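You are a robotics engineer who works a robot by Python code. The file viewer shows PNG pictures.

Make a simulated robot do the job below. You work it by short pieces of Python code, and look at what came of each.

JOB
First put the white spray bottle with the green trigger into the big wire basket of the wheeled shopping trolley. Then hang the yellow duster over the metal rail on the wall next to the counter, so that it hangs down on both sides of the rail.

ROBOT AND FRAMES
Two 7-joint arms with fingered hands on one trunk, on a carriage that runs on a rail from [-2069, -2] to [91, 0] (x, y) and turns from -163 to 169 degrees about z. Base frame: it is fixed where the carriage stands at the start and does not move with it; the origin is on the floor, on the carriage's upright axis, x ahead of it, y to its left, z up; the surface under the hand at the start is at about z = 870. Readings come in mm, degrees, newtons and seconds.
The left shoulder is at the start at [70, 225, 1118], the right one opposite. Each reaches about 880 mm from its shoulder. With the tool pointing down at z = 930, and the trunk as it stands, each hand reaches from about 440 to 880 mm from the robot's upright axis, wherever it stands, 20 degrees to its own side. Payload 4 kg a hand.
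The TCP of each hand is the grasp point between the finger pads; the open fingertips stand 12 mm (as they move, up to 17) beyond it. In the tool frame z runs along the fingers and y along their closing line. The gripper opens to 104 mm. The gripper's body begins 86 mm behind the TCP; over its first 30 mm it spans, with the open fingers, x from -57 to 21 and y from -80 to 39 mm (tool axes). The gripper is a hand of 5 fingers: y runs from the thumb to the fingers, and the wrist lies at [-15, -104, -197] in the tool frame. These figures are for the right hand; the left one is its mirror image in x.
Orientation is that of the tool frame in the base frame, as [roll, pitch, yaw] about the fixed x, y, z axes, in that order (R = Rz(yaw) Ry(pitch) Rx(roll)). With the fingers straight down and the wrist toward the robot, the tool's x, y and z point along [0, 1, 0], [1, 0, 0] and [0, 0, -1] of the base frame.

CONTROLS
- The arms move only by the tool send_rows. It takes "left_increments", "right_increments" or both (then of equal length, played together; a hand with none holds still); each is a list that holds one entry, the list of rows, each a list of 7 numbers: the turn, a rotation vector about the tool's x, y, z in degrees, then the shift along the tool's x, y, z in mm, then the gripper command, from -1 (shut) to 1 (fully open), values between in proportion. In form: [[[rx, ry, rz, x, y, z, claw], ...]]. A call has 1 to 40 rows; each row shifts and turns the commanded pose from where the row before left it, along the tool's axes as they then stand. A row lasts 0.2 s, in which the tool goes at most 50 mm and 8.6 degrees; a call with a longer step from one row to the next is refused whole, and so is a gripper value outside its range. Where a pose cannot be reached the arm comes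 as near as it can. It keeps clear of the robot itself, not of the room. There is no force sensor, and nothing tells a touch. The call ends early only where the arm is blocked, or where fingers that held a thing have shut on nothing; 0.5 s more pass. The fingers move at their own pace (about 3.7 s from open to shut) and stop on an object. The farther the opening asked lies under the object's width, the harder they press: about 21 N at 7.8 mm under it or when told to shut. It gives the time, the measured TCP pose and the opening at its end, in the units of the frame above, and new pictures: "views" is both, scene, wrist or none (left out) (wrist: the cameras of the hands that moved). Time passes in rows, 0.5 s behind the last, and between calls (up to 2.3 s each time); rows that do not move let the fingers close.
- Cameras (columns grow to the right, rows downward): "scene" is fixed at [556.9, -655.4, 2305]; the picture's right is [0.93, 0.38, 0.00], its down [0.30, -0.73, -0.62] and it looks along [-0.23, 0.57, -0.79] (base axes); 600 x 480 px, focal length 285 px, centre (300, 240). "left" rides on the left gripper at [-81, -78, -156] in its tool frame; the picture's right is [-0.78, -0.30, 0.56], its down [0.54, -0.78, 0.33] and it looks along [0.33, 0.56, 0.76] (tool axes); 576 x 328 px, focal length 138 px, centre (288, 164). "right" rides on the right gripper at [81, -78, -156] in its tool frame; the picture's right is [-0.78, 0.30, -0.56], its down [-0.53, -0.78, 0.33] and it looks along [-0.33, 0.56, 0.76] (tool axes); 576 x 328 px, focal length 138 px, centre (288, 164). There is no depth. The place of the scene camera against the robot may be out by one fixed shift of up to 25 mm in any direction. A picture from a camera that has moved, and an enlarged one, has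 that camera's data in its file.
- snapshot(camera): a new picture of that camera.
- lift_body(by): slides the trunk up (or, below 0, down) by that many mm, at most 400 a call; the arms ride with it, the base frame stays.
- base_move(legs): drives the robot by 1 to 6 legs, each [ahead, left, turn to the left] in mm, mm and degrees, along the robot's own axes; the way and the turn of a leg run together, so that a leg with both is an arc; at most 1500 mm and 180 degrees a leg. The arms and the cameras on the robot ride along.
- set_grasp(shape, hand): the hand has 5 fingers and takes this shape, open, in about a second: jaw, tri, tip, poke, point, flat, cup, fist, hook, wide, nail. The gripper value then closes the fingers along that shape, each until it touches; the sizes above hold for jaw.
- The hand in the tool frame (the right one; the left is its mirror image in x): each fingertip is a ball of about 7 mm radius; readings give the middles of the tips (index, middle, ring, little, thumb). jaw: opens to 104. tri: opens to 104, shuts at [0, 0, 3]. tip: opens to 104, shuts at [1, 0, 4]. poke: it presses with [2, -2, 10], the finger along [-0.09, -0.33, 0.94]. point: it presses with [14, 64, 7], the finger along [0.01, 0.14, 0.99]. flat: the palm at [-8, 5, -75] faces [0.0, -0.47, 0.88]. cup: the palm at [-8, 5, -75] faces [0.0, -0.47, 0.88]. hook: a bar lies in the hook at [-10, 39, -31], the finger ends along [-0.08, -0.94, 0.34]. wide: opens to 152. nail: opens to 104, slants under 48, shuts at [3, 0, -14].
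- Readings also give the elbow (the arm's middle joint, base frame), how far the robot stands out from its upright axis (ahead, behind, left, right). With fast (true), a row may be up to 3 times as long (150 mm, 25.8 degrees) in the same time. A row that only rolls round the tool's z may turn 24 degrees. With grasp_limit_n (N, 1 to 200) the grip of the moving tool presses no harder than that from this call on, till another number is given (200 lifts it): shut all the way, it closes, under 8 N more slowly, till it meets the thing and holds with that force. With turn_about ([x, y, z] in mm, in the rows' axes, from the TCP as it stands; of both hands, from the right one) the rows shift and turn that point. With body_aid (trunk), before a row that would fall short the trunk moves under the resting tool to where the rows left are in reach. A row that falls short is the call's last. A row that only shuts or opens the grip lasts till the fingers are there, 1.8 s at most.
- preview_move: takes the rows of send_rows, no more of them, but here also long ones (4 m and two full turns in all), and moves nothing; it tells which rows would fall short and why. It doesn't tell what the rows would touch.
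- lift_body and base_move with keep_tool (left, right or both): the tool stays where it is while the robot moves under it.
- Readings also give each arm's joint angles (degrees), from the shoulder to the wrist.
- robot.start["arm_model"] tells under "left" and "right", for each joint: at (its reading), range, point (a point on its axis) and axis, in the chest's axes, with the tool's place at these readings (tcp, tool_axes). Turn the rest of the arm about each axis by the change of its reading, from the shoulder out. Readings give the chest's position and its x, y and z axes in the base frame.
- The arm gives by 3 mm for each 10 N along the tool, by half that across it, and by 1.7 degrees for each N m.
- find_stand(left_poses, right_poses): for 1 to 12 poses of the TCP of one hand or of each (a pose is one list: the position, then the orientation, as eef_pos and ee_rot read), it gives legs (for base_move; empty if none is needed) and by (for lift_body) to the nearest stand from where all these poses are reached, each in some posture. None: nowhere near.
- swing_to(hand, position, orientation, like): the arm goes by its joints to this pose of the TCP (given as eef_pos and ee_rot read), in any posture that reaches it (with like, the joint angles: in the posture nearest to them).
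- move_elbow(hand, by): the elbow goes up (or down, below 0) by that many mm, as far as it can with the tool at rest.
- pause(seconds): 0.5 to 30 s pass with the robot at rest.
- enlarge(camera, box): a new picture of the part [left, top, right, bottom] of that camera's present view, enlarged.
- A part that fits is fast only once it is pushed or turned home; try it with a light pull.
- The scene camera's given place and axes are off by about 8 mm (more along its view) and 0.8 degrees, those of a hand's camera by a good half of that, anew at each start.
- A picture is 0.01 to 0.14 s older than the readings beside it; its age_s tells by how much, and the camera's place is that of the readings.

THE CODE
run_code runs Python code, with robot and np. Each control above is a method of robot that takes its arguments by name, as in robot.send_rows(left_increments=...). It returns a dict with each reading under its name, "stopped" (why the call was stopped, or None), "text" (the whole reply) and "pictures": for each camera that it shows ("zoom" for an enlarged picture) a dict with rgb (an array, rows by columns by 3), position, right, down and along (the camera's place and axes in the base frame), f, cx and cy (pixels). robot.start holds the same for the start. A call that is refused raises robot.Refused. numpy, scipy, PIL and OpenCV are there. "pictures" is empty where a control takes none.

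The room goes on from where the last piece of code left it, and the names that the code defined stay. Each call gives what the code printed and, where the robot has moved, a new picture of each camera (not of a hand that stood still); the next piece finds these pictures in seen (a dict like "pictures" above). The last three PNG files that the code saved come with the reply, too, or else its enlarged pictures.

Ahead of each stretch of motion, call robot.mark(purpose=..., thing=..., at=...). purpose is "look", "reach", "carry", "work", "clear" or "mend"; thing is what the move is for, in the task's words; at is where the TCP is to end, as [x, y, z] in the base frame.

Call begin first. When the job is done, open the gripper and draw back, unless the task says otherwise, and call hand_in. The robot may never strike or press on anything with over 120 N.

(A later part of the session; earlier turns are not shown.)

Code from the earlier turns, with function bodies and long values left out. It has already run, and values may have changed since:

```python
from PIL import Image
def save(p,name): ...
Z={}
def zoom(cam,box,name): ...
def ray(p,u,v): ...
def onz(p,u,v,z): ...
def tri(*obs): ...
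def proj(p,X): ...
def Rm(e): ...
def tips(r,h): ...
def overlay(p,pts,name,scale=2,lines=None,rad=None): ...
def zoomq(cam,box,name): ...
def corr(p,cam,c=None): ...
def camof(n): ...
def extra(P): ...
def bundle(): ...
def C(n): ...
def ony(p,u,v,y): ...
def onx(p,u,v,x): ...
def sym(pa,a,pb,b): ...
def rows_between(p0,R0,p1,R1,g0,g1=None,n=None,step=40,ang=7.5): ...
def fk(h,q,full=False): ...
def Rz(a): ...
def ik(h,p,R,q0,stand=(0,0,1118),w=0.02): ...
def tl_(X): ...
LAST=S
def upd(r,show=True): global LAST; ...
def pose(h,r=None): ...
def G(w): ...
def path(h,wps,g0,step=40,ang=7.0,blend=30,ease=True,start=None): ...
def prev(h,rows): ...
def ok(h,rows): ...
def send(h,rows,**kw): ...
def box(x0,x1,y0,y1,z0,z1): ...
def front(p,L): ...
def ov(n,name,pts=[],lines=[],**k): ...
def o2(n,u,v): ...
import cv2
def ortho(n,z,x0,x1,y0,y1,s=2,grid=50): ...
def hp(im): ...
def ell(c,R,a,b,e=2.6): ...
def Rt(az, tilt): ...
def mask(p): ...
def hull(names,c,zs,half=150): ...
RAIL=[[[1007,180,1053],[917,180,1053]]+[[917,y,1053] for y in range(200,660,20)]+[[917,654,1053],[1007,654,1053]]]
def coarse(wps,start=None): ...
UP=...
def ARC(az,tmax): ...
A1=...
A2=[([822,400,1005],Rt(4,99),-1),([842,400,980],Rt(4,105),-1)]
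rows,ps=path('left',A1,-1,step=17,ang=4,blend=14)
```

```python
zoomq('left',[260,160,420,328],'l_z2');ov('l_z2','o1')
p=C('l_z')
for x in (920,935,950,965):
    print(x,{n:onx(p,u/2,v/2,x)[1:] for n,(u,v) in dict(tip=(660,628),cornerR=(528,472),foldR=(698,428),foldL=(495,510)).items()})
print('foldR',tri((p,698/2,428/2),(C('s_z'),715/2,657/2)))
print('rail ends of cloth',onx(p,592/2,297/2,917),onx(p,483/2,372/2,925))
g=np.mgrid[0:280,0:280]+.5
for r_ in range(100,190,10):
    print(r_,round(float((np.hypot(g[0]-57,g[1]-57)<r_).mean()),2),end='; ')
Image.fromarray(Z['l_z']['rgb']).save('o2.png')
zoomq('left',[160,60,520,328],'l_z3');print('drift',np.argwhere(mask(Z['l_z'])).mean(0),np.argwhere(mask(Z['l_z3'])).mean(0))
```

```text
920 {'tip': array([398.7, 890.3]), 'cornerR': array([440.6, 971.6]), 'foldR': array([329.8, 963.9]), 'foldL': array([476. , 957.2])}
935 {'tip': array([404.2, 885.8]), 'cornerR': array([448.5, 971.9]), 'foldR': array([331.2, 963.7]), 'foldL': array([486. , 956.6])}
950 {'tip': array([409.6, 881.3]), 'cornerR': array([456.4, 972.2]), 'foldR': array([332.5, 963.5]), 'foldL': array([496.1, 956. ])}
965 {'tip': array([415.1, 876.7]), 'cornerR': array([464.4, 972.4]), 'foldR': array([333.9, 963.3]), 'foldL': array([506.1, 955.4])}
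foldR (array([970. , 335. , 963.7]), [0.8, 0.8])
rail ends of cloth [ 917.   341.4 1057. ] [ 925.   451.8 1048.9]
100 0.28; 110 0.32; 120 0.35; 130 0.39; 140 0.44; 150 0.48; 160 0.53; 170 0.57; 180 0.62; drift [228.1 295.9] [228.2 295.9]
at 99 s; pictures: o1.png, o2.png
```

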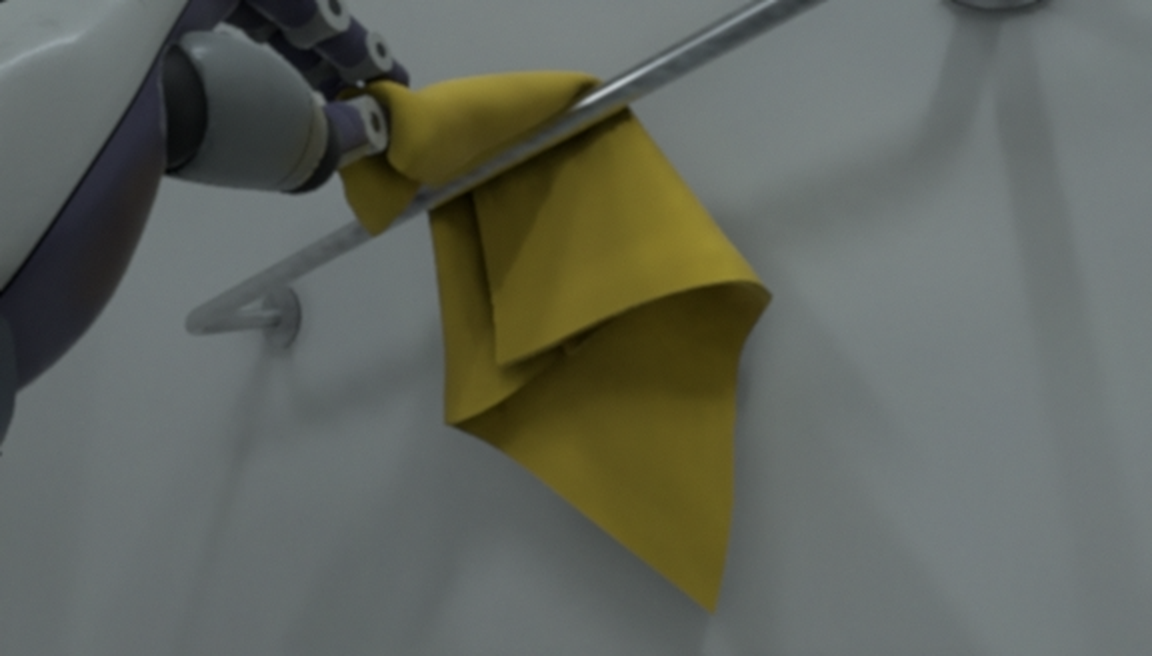

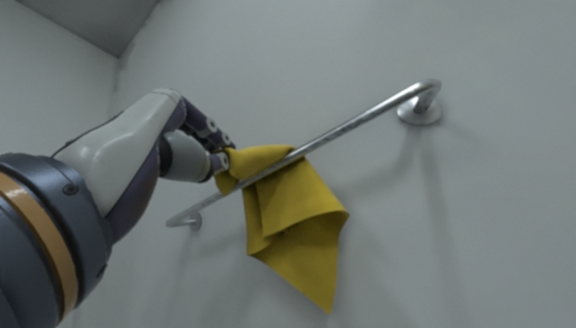

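```python
A2=[([810,400,1012],Rt(4,103),-1),([835,400,968],Rt(4,114),-1)]
rows,ps=path('left',A2,-1,step=14,ang=3.5,blend=16)
robot.mark(purpose='carry',thing='yellow duster',at=[835,400,968])
prev('left',coarse(A2+[([775,400,950],Rt(4,100),0),([700,390,965],Rt(0,75),0)]))
if ok('left',rows): send('left',rows)
zoomq('left',[200,60,480,300],'l_A');ov('l_A','o1')
zoomq('scene',[385,215,475,305],'s_A');ov('s_A','o2')
```

```text
left hand would fall short: row 2 (row 2: the arm is stretched; short by 10.0 mm and 2.0 degrees; another posture of the arm reaches the last pose; with body_aid the robot looks for a place from which the rows are in reach)
left hand would fall short: row 8, 9 (row 8: the arm is stretched; short by 5.0 mm and 1.0 degrees; the last pose is in reach with the trunk moved by -150.0 mm; with body_aid the robot looks for a place from which the rows are in reach)
at 99 s; pictures: scene, o1.png, o2.png
```

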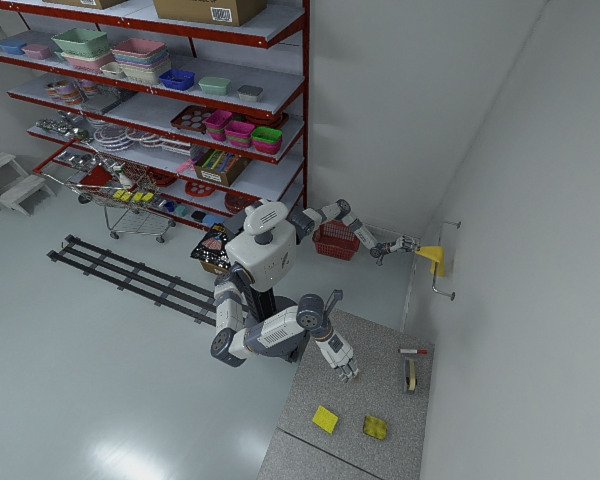

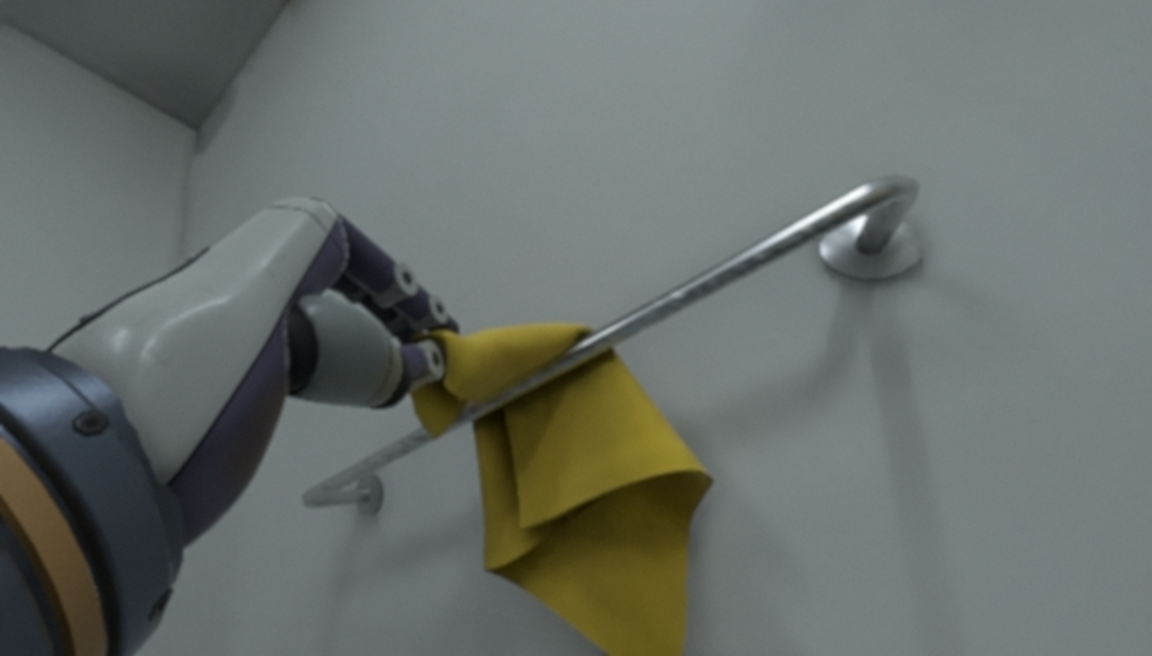

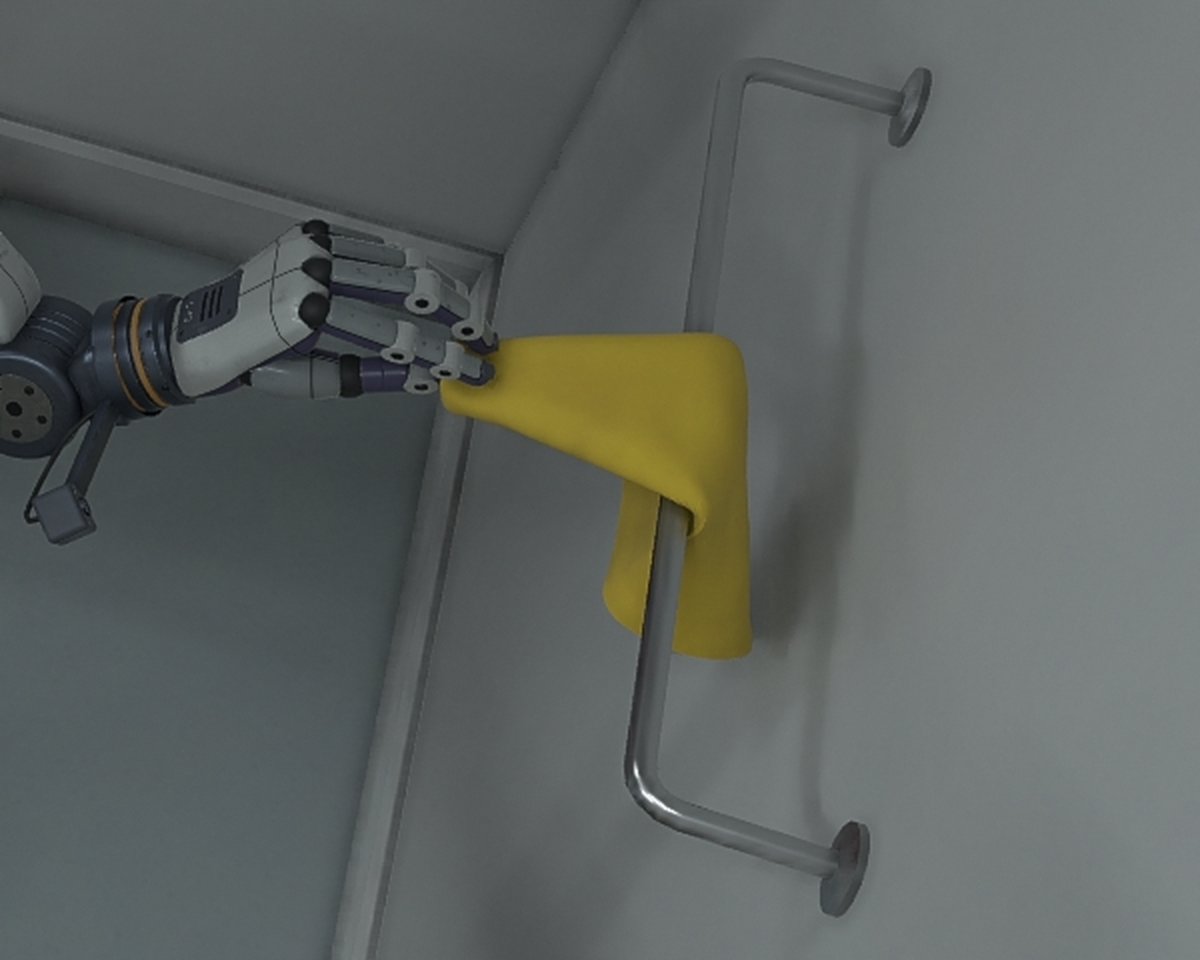

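```python
A2=[([809,400,1014],Rt(4,101),-1),([827,400,976],Rt(4,108),-1)]
rows,ps=path('left',A2,-1,step=14,ang=3.5,blend=16)
robot.mark(purpose='carry',thing='yellow duster',at=[827,400,976])
prev('left',coarse(A2+[([775,400,955],Rt(4,98),0),([700,390,965],Rt(0,75),0)]))
if ok('left',rows):
    send('left',rows)
    zoomq('left',[200,80,480,328],'l_A');ov('l_A','o1')
    zoomq('scene',[385,215,475,305],'s_A');ov('s_A','o2')
```

```text
every row is in reach
every row is in reach
stopped: None
  time_s 101.1
  left_eef_pos [828.0, 399.3, 977.9]
  left_ee_rot [72.4, -0.3, 93.8]
  left_grip_width 0.3
  left_shape jaw
  left_joint angles [21.7, 43.5, -32.1, 32.9, 63.5, 90.1, 1.7]
  left_elbow [415.8, 358.7, 1009.9]
  right_eef_pos [583.1, -386.5, 1388.9]
  robot x, y, heading [89.7, -1.0, -20.5]
  chest position [91.2, -0.2, 1239.7]
at 101 s; pictures: scene, left, o1.png, o2.png
```

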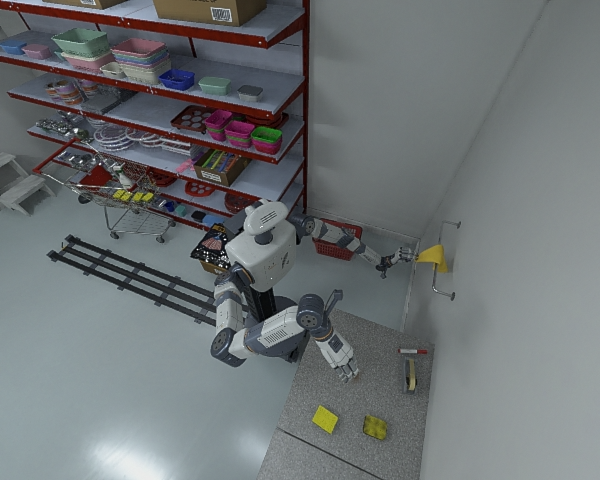

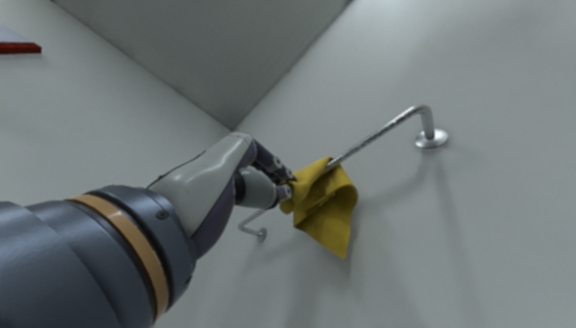

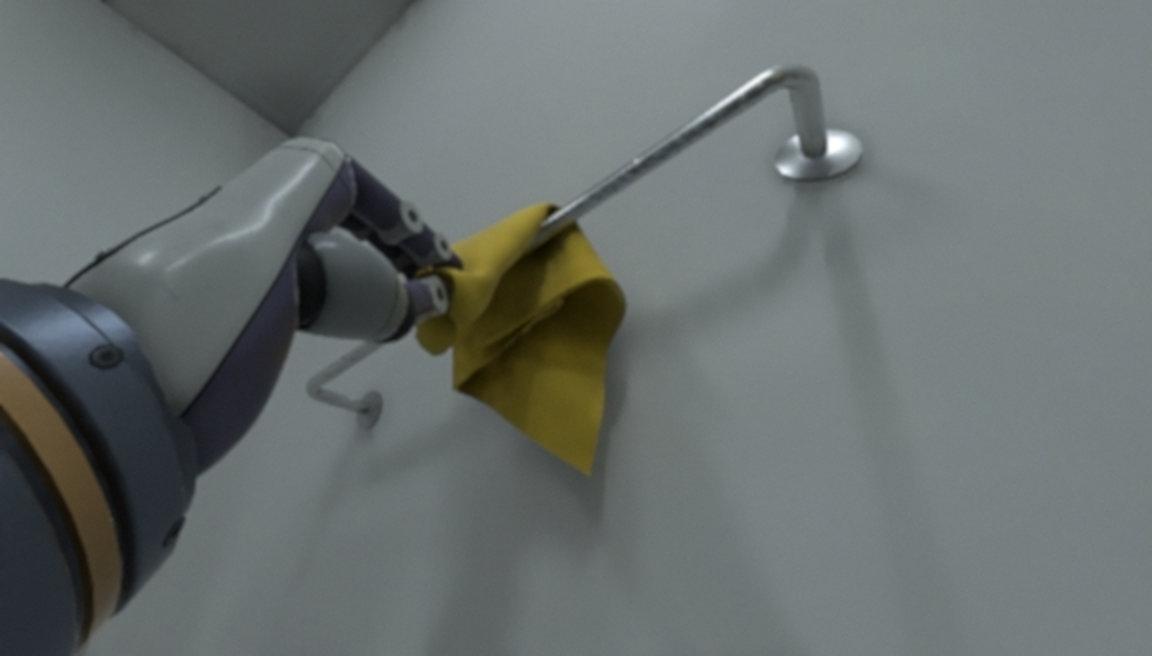

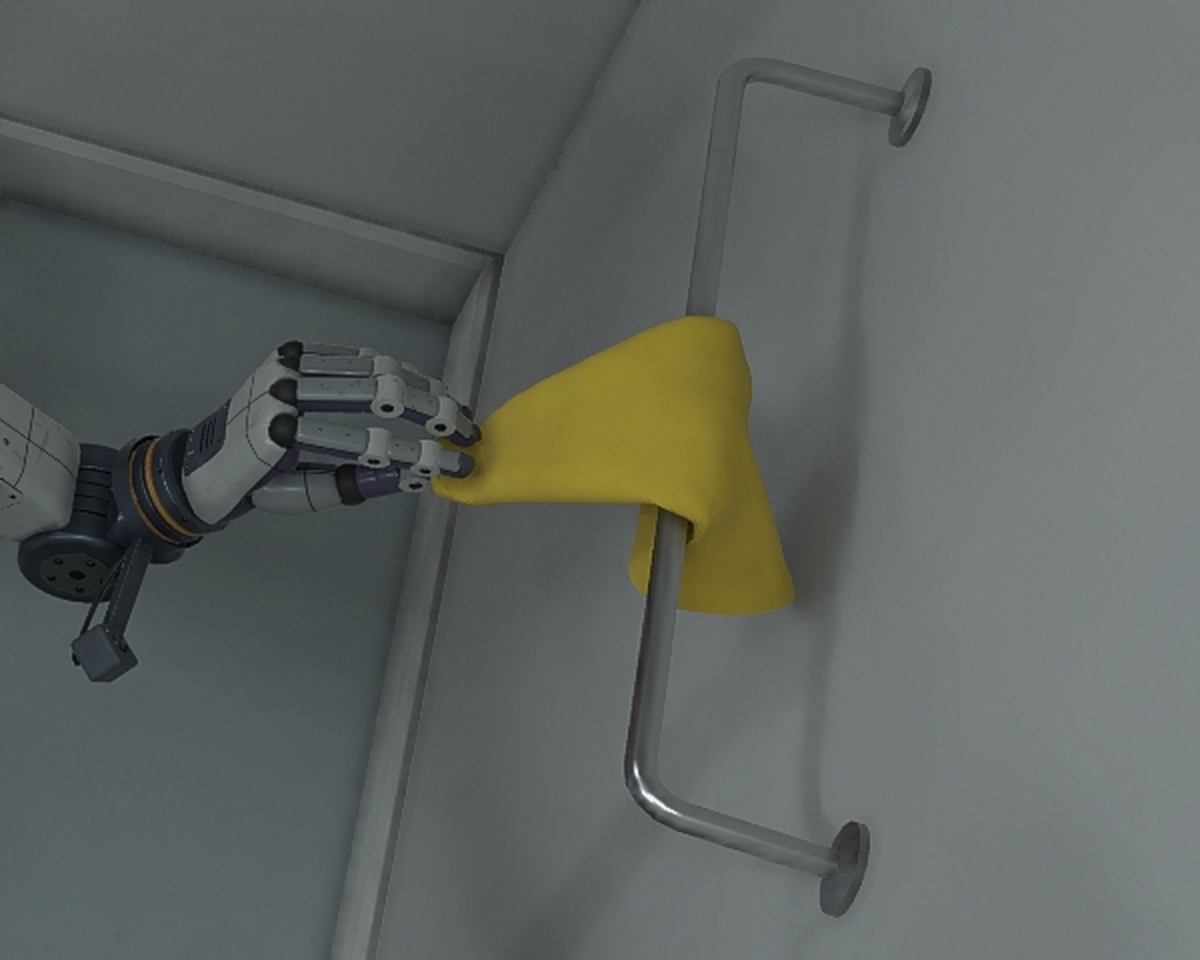

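```python
zoomq('left',[200,80,480,328],'l_A2');print('drift',np.argwhere(mask(Z['l_A'])).mean(0),np.argwhere(mask(Z['l_A2'])).mean(0))
p=C('l_A')
for x in (935,950,965,980,995):
    print(x,{n:onx(p,u/2,v/2,x)[1:] for n,(u,v) in dict(tip=(590,475),cornerR=(485,350),foldR=(625,297),foldL=(455,388)).items()})
print('foldR',tri((p,620/2,322/2),(C('s_A'),794/2,600/2)))
zoomq('left',[265,145,385,270],'l_A3');ov('l_A3','o1')
d=np.hypot(g[0]-57,g[1]-57)
for r_ in (130,140,150,160): print(r_,(d<r_).mean().round(2),'moments front/back',np.clip(r_-d,0,None).mean().round(1),np.clip(d-r_,0,None).mean().round(1))
```

```text
drift [164.8 265.5] [164.7 265.2]
935 {'tip': array([398.7, 903. ]), 'cornerR': array([443.1, 997.4]), 'foldR': array([335.7, 981.5]), 'foldL': array([476.7, 981.7])}
950 {'tip': array([404.5, 906.5]), 'cornerR': array([ 451.8, 1007.1]), 'foldR': array([337.3, 990.2]), 'foldL': array([487.7, 990.4])}
965 {'tip': array([410.2, 909.9]), 'cornerR': array([ 460.5, 1016.9]), 'foldR': array([338.9, 998.9]), 'foldL': array([498.6, 999.1])}
980 {'tip': array([416. , 913.4]), 'cornerR': array([ 469.2, 1026.6]), 'foldR': array([ 340.4, 1007.6]), 'foldL': array([ 509.6, 1007.8])}
995 {'tip': array([421.8, 916.9]), 'cornerR': array([ 477.9, 1036.4]), 'foldR': array([ 342. , 1016.2]), 'foldL': array([ 520.5, 1016.5])}
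foldR (array([992.5, 355.7, 999.6]), [1.2, 1.2])
130 0.39 moments front/back 21.4 39.8
140 0.44 moments front/back 25.5 34.0
150 0.48 moments front/back 30.1 28.6
160 0.53 moments front/back 35.1 23.6
at 101 s; pictures: o1.png
```

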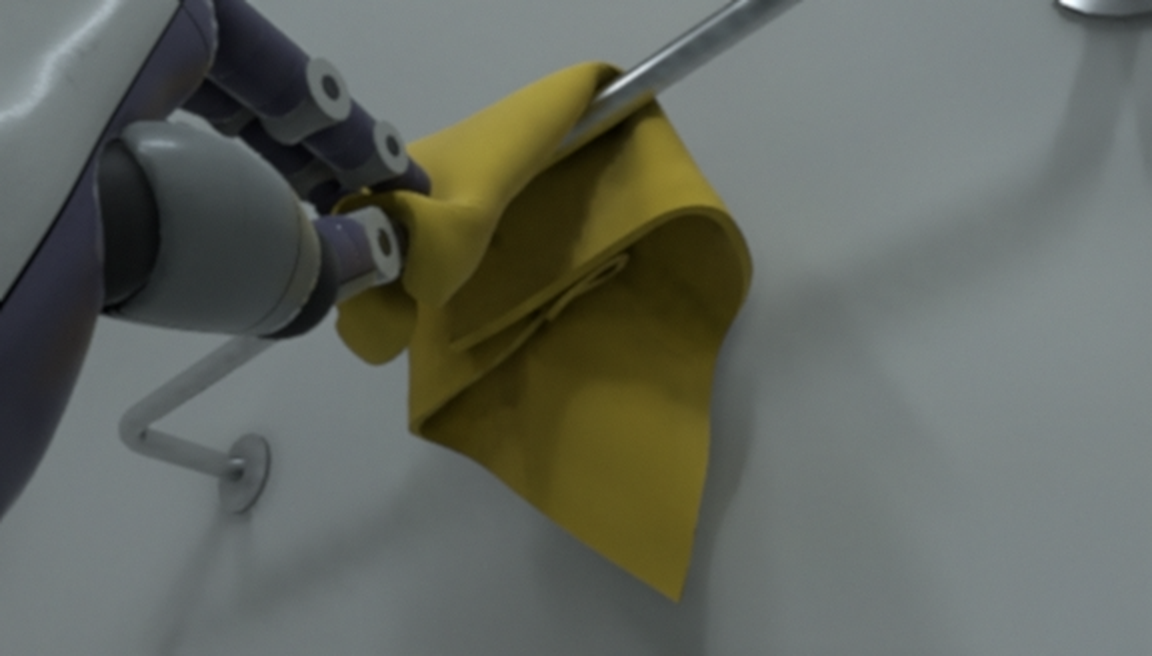

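```python
robot.mark(purpose='clear',thing='yellow duster',at=[690,390,965])
send('left',[[0,0,0,0,0,0,G(46)]])
zoomq('left',[200,80,480,328],'l_B');ov('l_B','o1')
zoomq('scene',[385,215,475,305],'s_B');ov('s_B','o2')
```

```text
stopped: None
  time_s 102.5
  left_eef_pos [827.9, 399.0, 977.7]
  left_ee_rot [72.3, -0.2, 93.9]
  left_grip_width 46.4
  left_shape jaw
  left_joint angles [21.7, 43.5, -32.1, 32.9, 63.5, 90.2, 1.7]
  left_elbow [419.1, 359.5, 1008.3]
  right_eef_pos [583.0, -386.5, 1388.9]
  robot x, y, heading [89.7, -1.0, -20.5]
  chest position [91.2, -0.2, 1239.7]
at 103 s; pictures: scene, left, o1.png, o2.png
```

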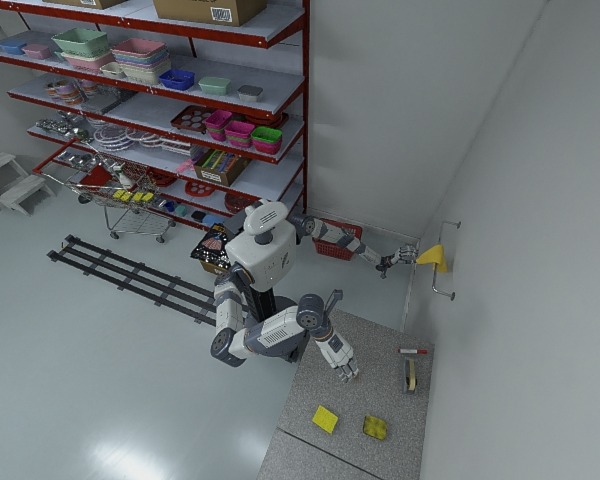

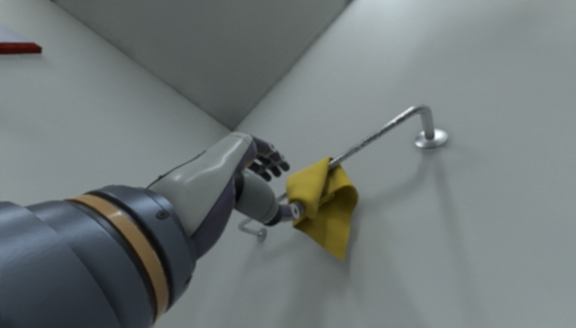

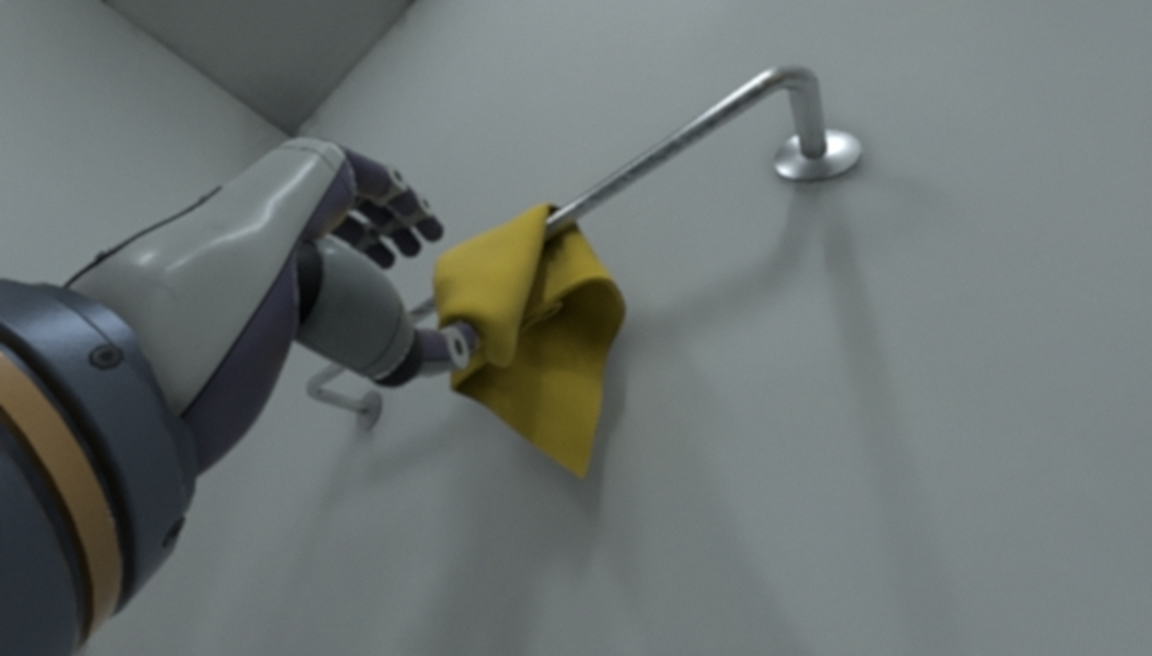

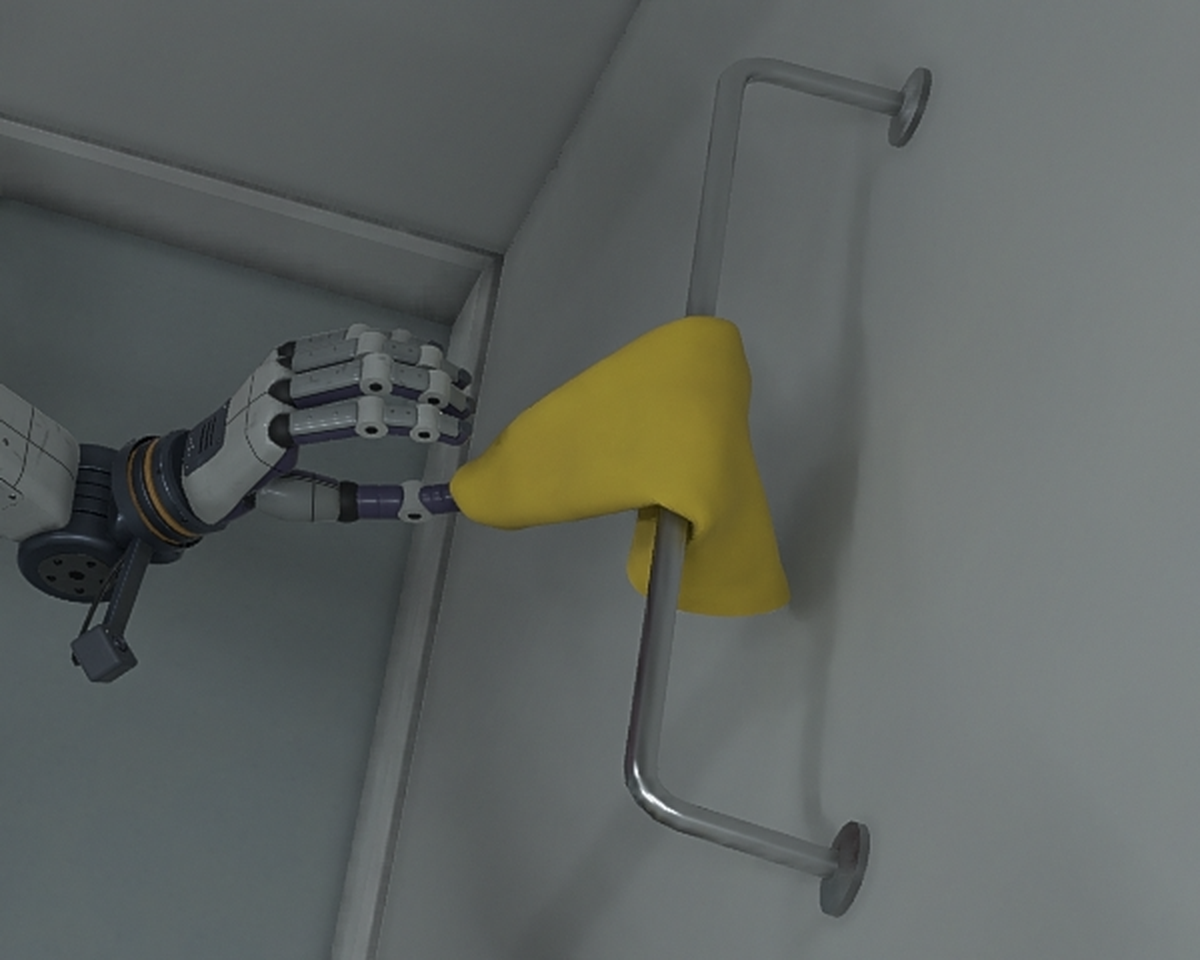

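```python
rows,ps=path('left',[([795,398,960],Rt(4,102),G(64)),([680,388,965],Rt(2,78),1.0)],G(46),step=15,ang=4,blend=15)
if ok('left',rows): send('left',rows)
zoomq('left',[190,60,450,300],'l_C');ov('l_C','o1')
zoomq('scene',[385,215,475,305],'s_C');ov('s_C','o2')
```

```text
every row is in reach
stopped: None
  time_s 105.3
  left_eef_pos [680.3, 387.4, 962.5]
  left_ee_rot [101.5, 0.2, 92.3]
  left_grip_width 97.8
  left_shape jaw
  left_joint angles [-38.6, 76.5, -18.7, 99.1, 98.9, 87.4, -25.2]
  left_elbow [316.1, 505.6, 1158.5]
  right_eef_pos [582.9, -386.6, 1388.9]
  robot x, y, heading [89.7, -1.0, -20.5]
  chest position [91.1, -0.3, 1239.4]
at 106 s; pictures: scene, left, o1.png, o2.png
```

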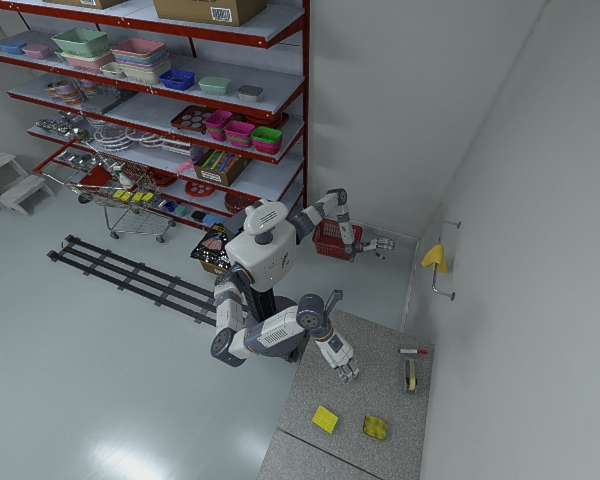

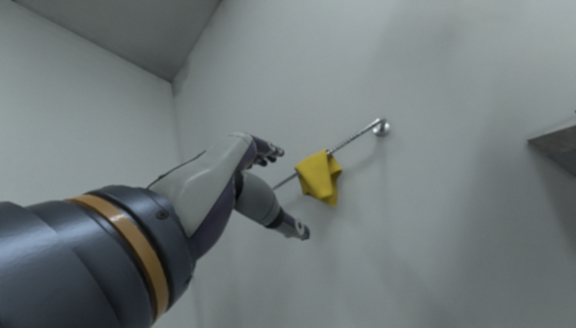

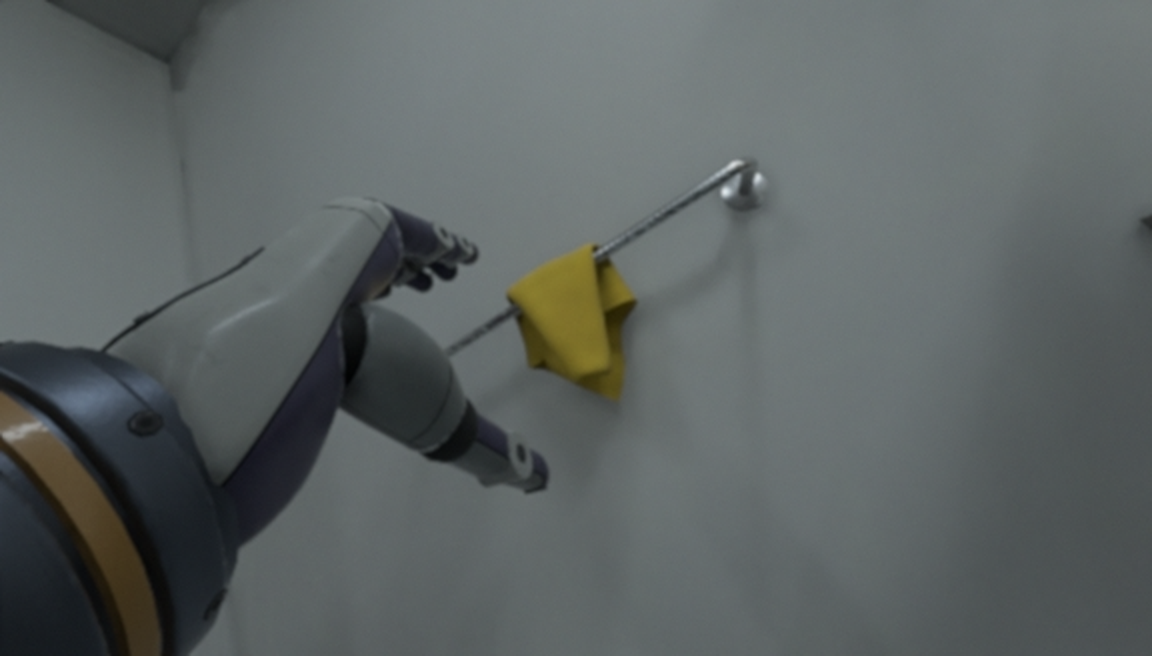

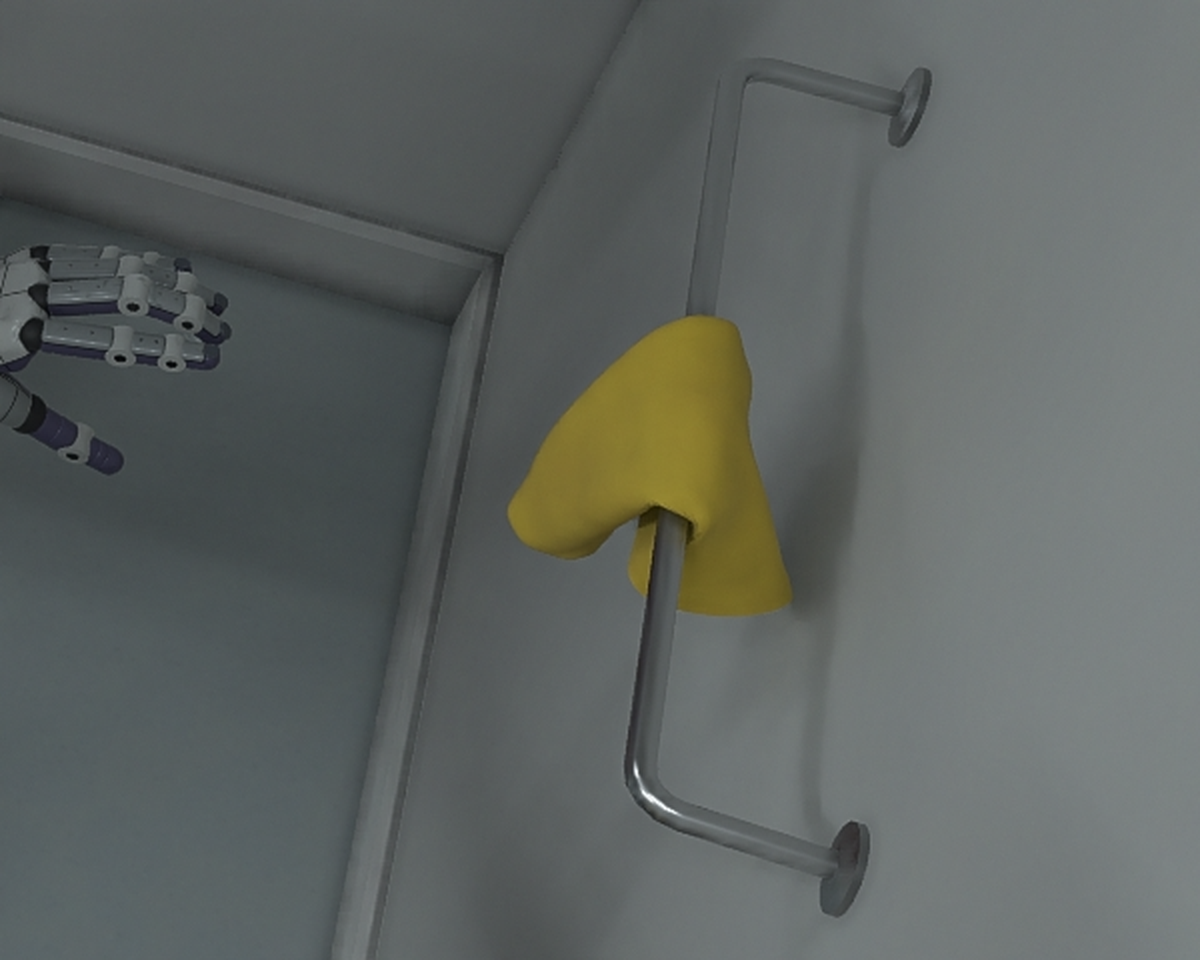

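```python
zoomq('left',[280,135,360,220],'l_D0')
robot.pause(seconds=4)
zoomq('left',[280,135,360,220],'l_D');ov('l_D','o1')
zoomq('scene',[385,215,475,305],'s_D')
for a,b_ in [('s_C','s_D'),('l_D0','l_D')]: print('drift',np.argwhere(mask(Z[a])).mean(0),np.argwhere(mask(Z[b_])).mean(0))
print('front end',tri((C('l_C'),607/2,368/2),(C('s_C'),580/2,557/2)),onx(C('l_C'),575/2,380/2,865))
print('back tip',onx(C('l_C'),618/2,401/2,980))
a=zoomq('scene',[20,120,200,260],'s_E')['rgb'];b_=zoomq('scene',[290,290,450,450],'s_F')['rgb']
Image.fromarray(np.vstack([np.hstack([Z['s_trolley']['rgb'],a]),np.hstack([Z['s_counter']['rgb'],b_])])).save('o2.png')
now=robot.snapshot(camera='scene')['pictures']['scene']['rgb']
df=np.abs(cv2.GaussianBlur(now,(0,0),1).astype(int)-cv2.GaussianBlur(Z['S_s']['rgb'],(0,0),1)).max(2)
Image.fromarray(np.clip(df*4,0,255).astype('u1')).resize((1200,960)).save('o3.png')
```

```text
drift [234.8 331.4] [234.8 331.4]
drift [163.  287.8] [163.  287.8]
front end (array([905.7, 390.8, 941.6]), [2.0, 2.0]) [865.  414.6 943.2]
back tip [980.  417.5 910.8]
at 113 s; pictures: scene, o1.png, o2.png, o3.png
```

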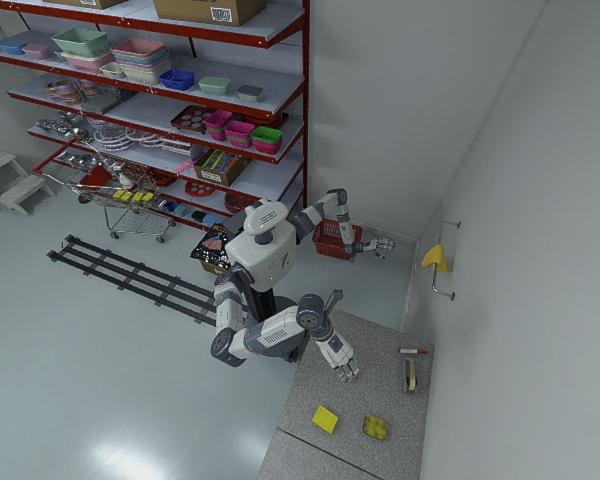

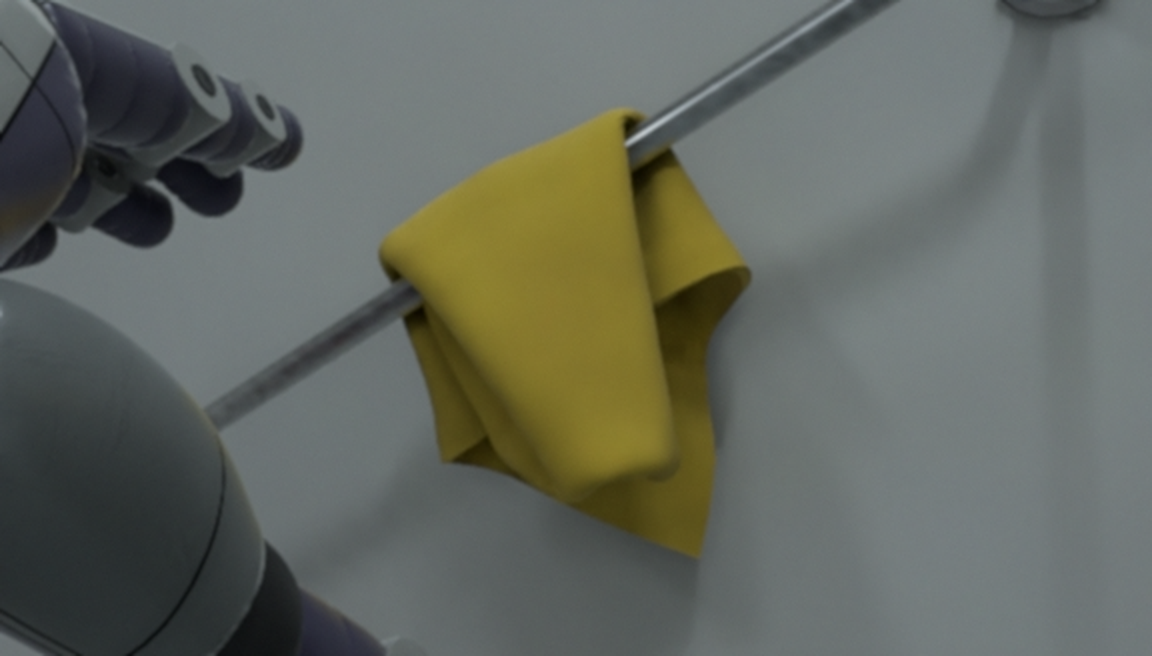

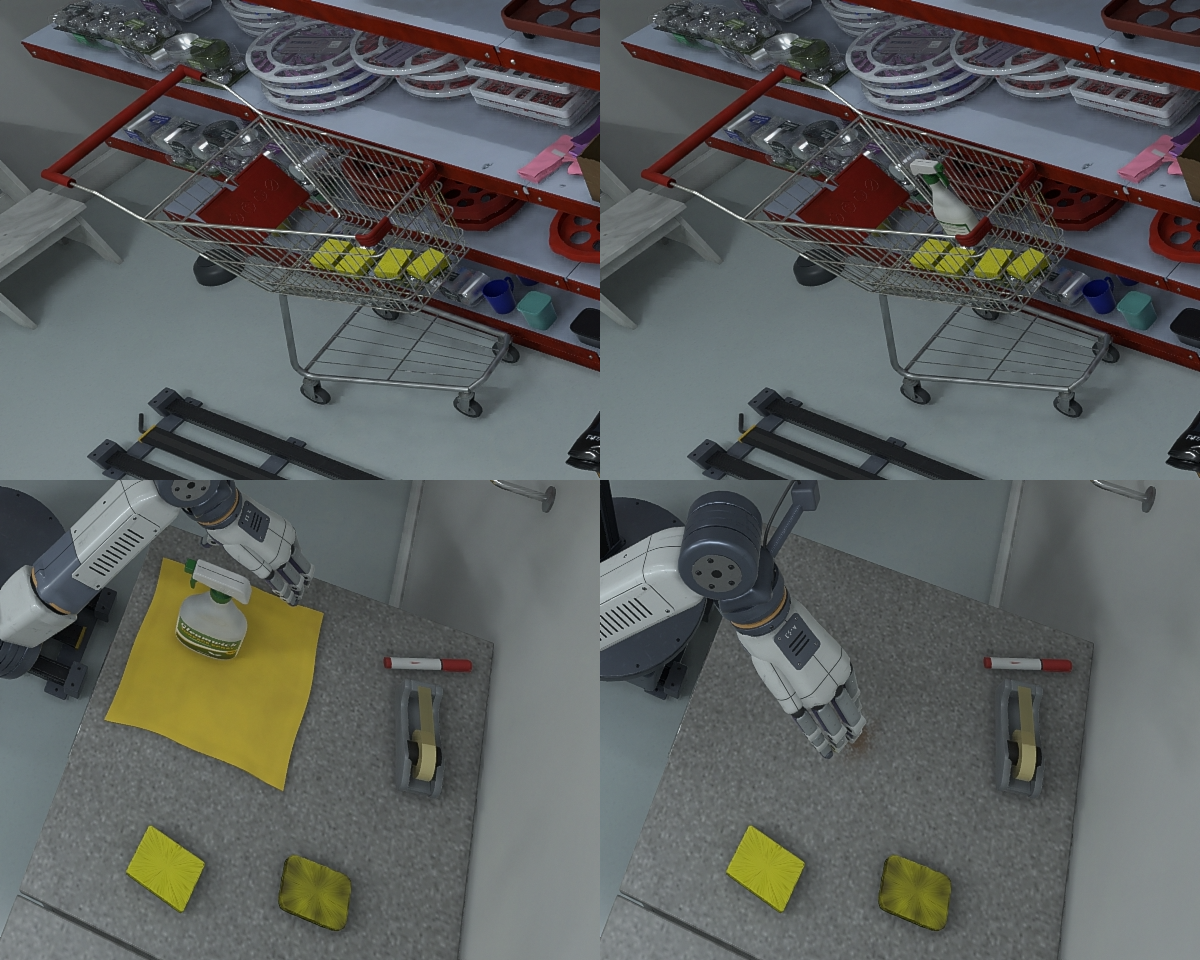

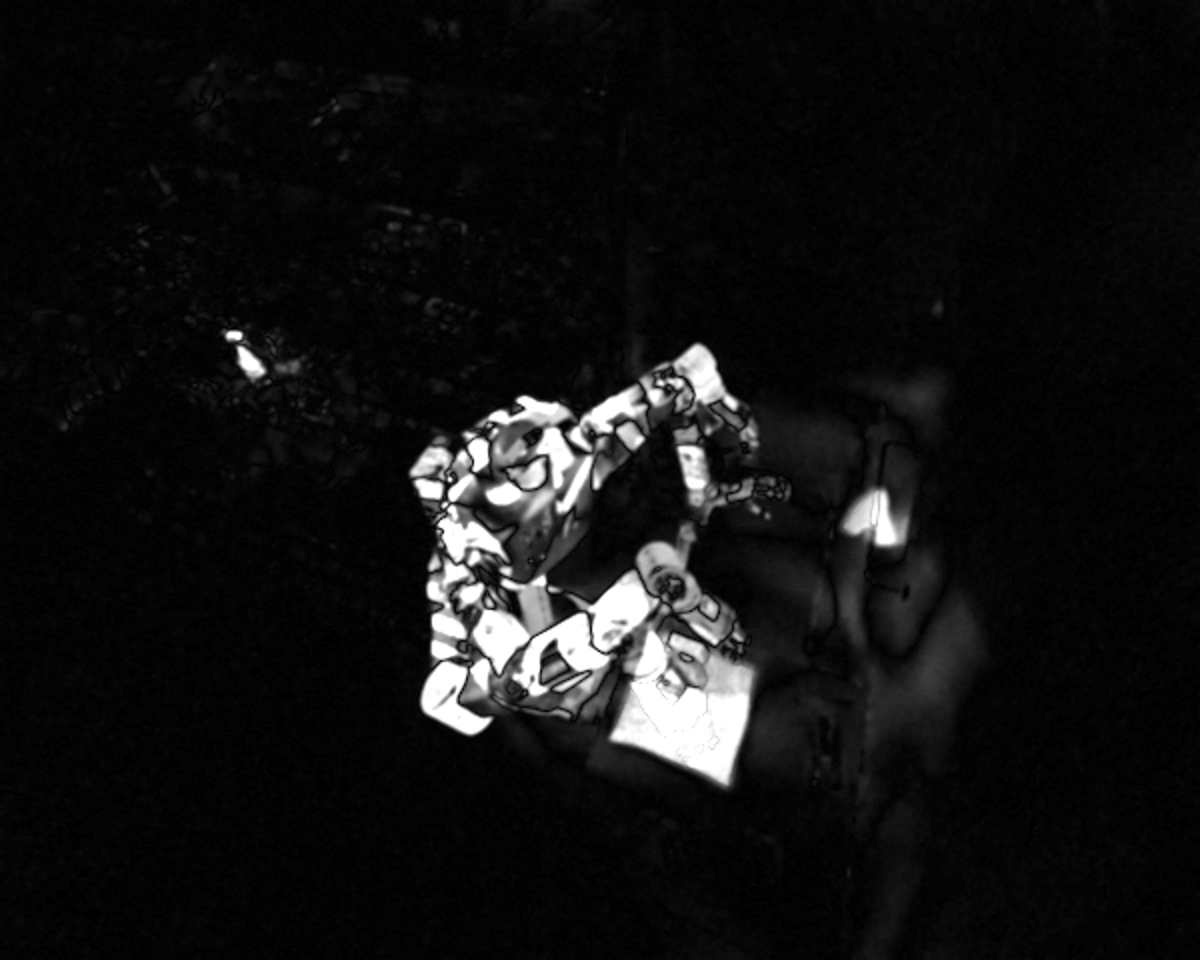

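Request:
hand_in()

```text
Handed in.
```

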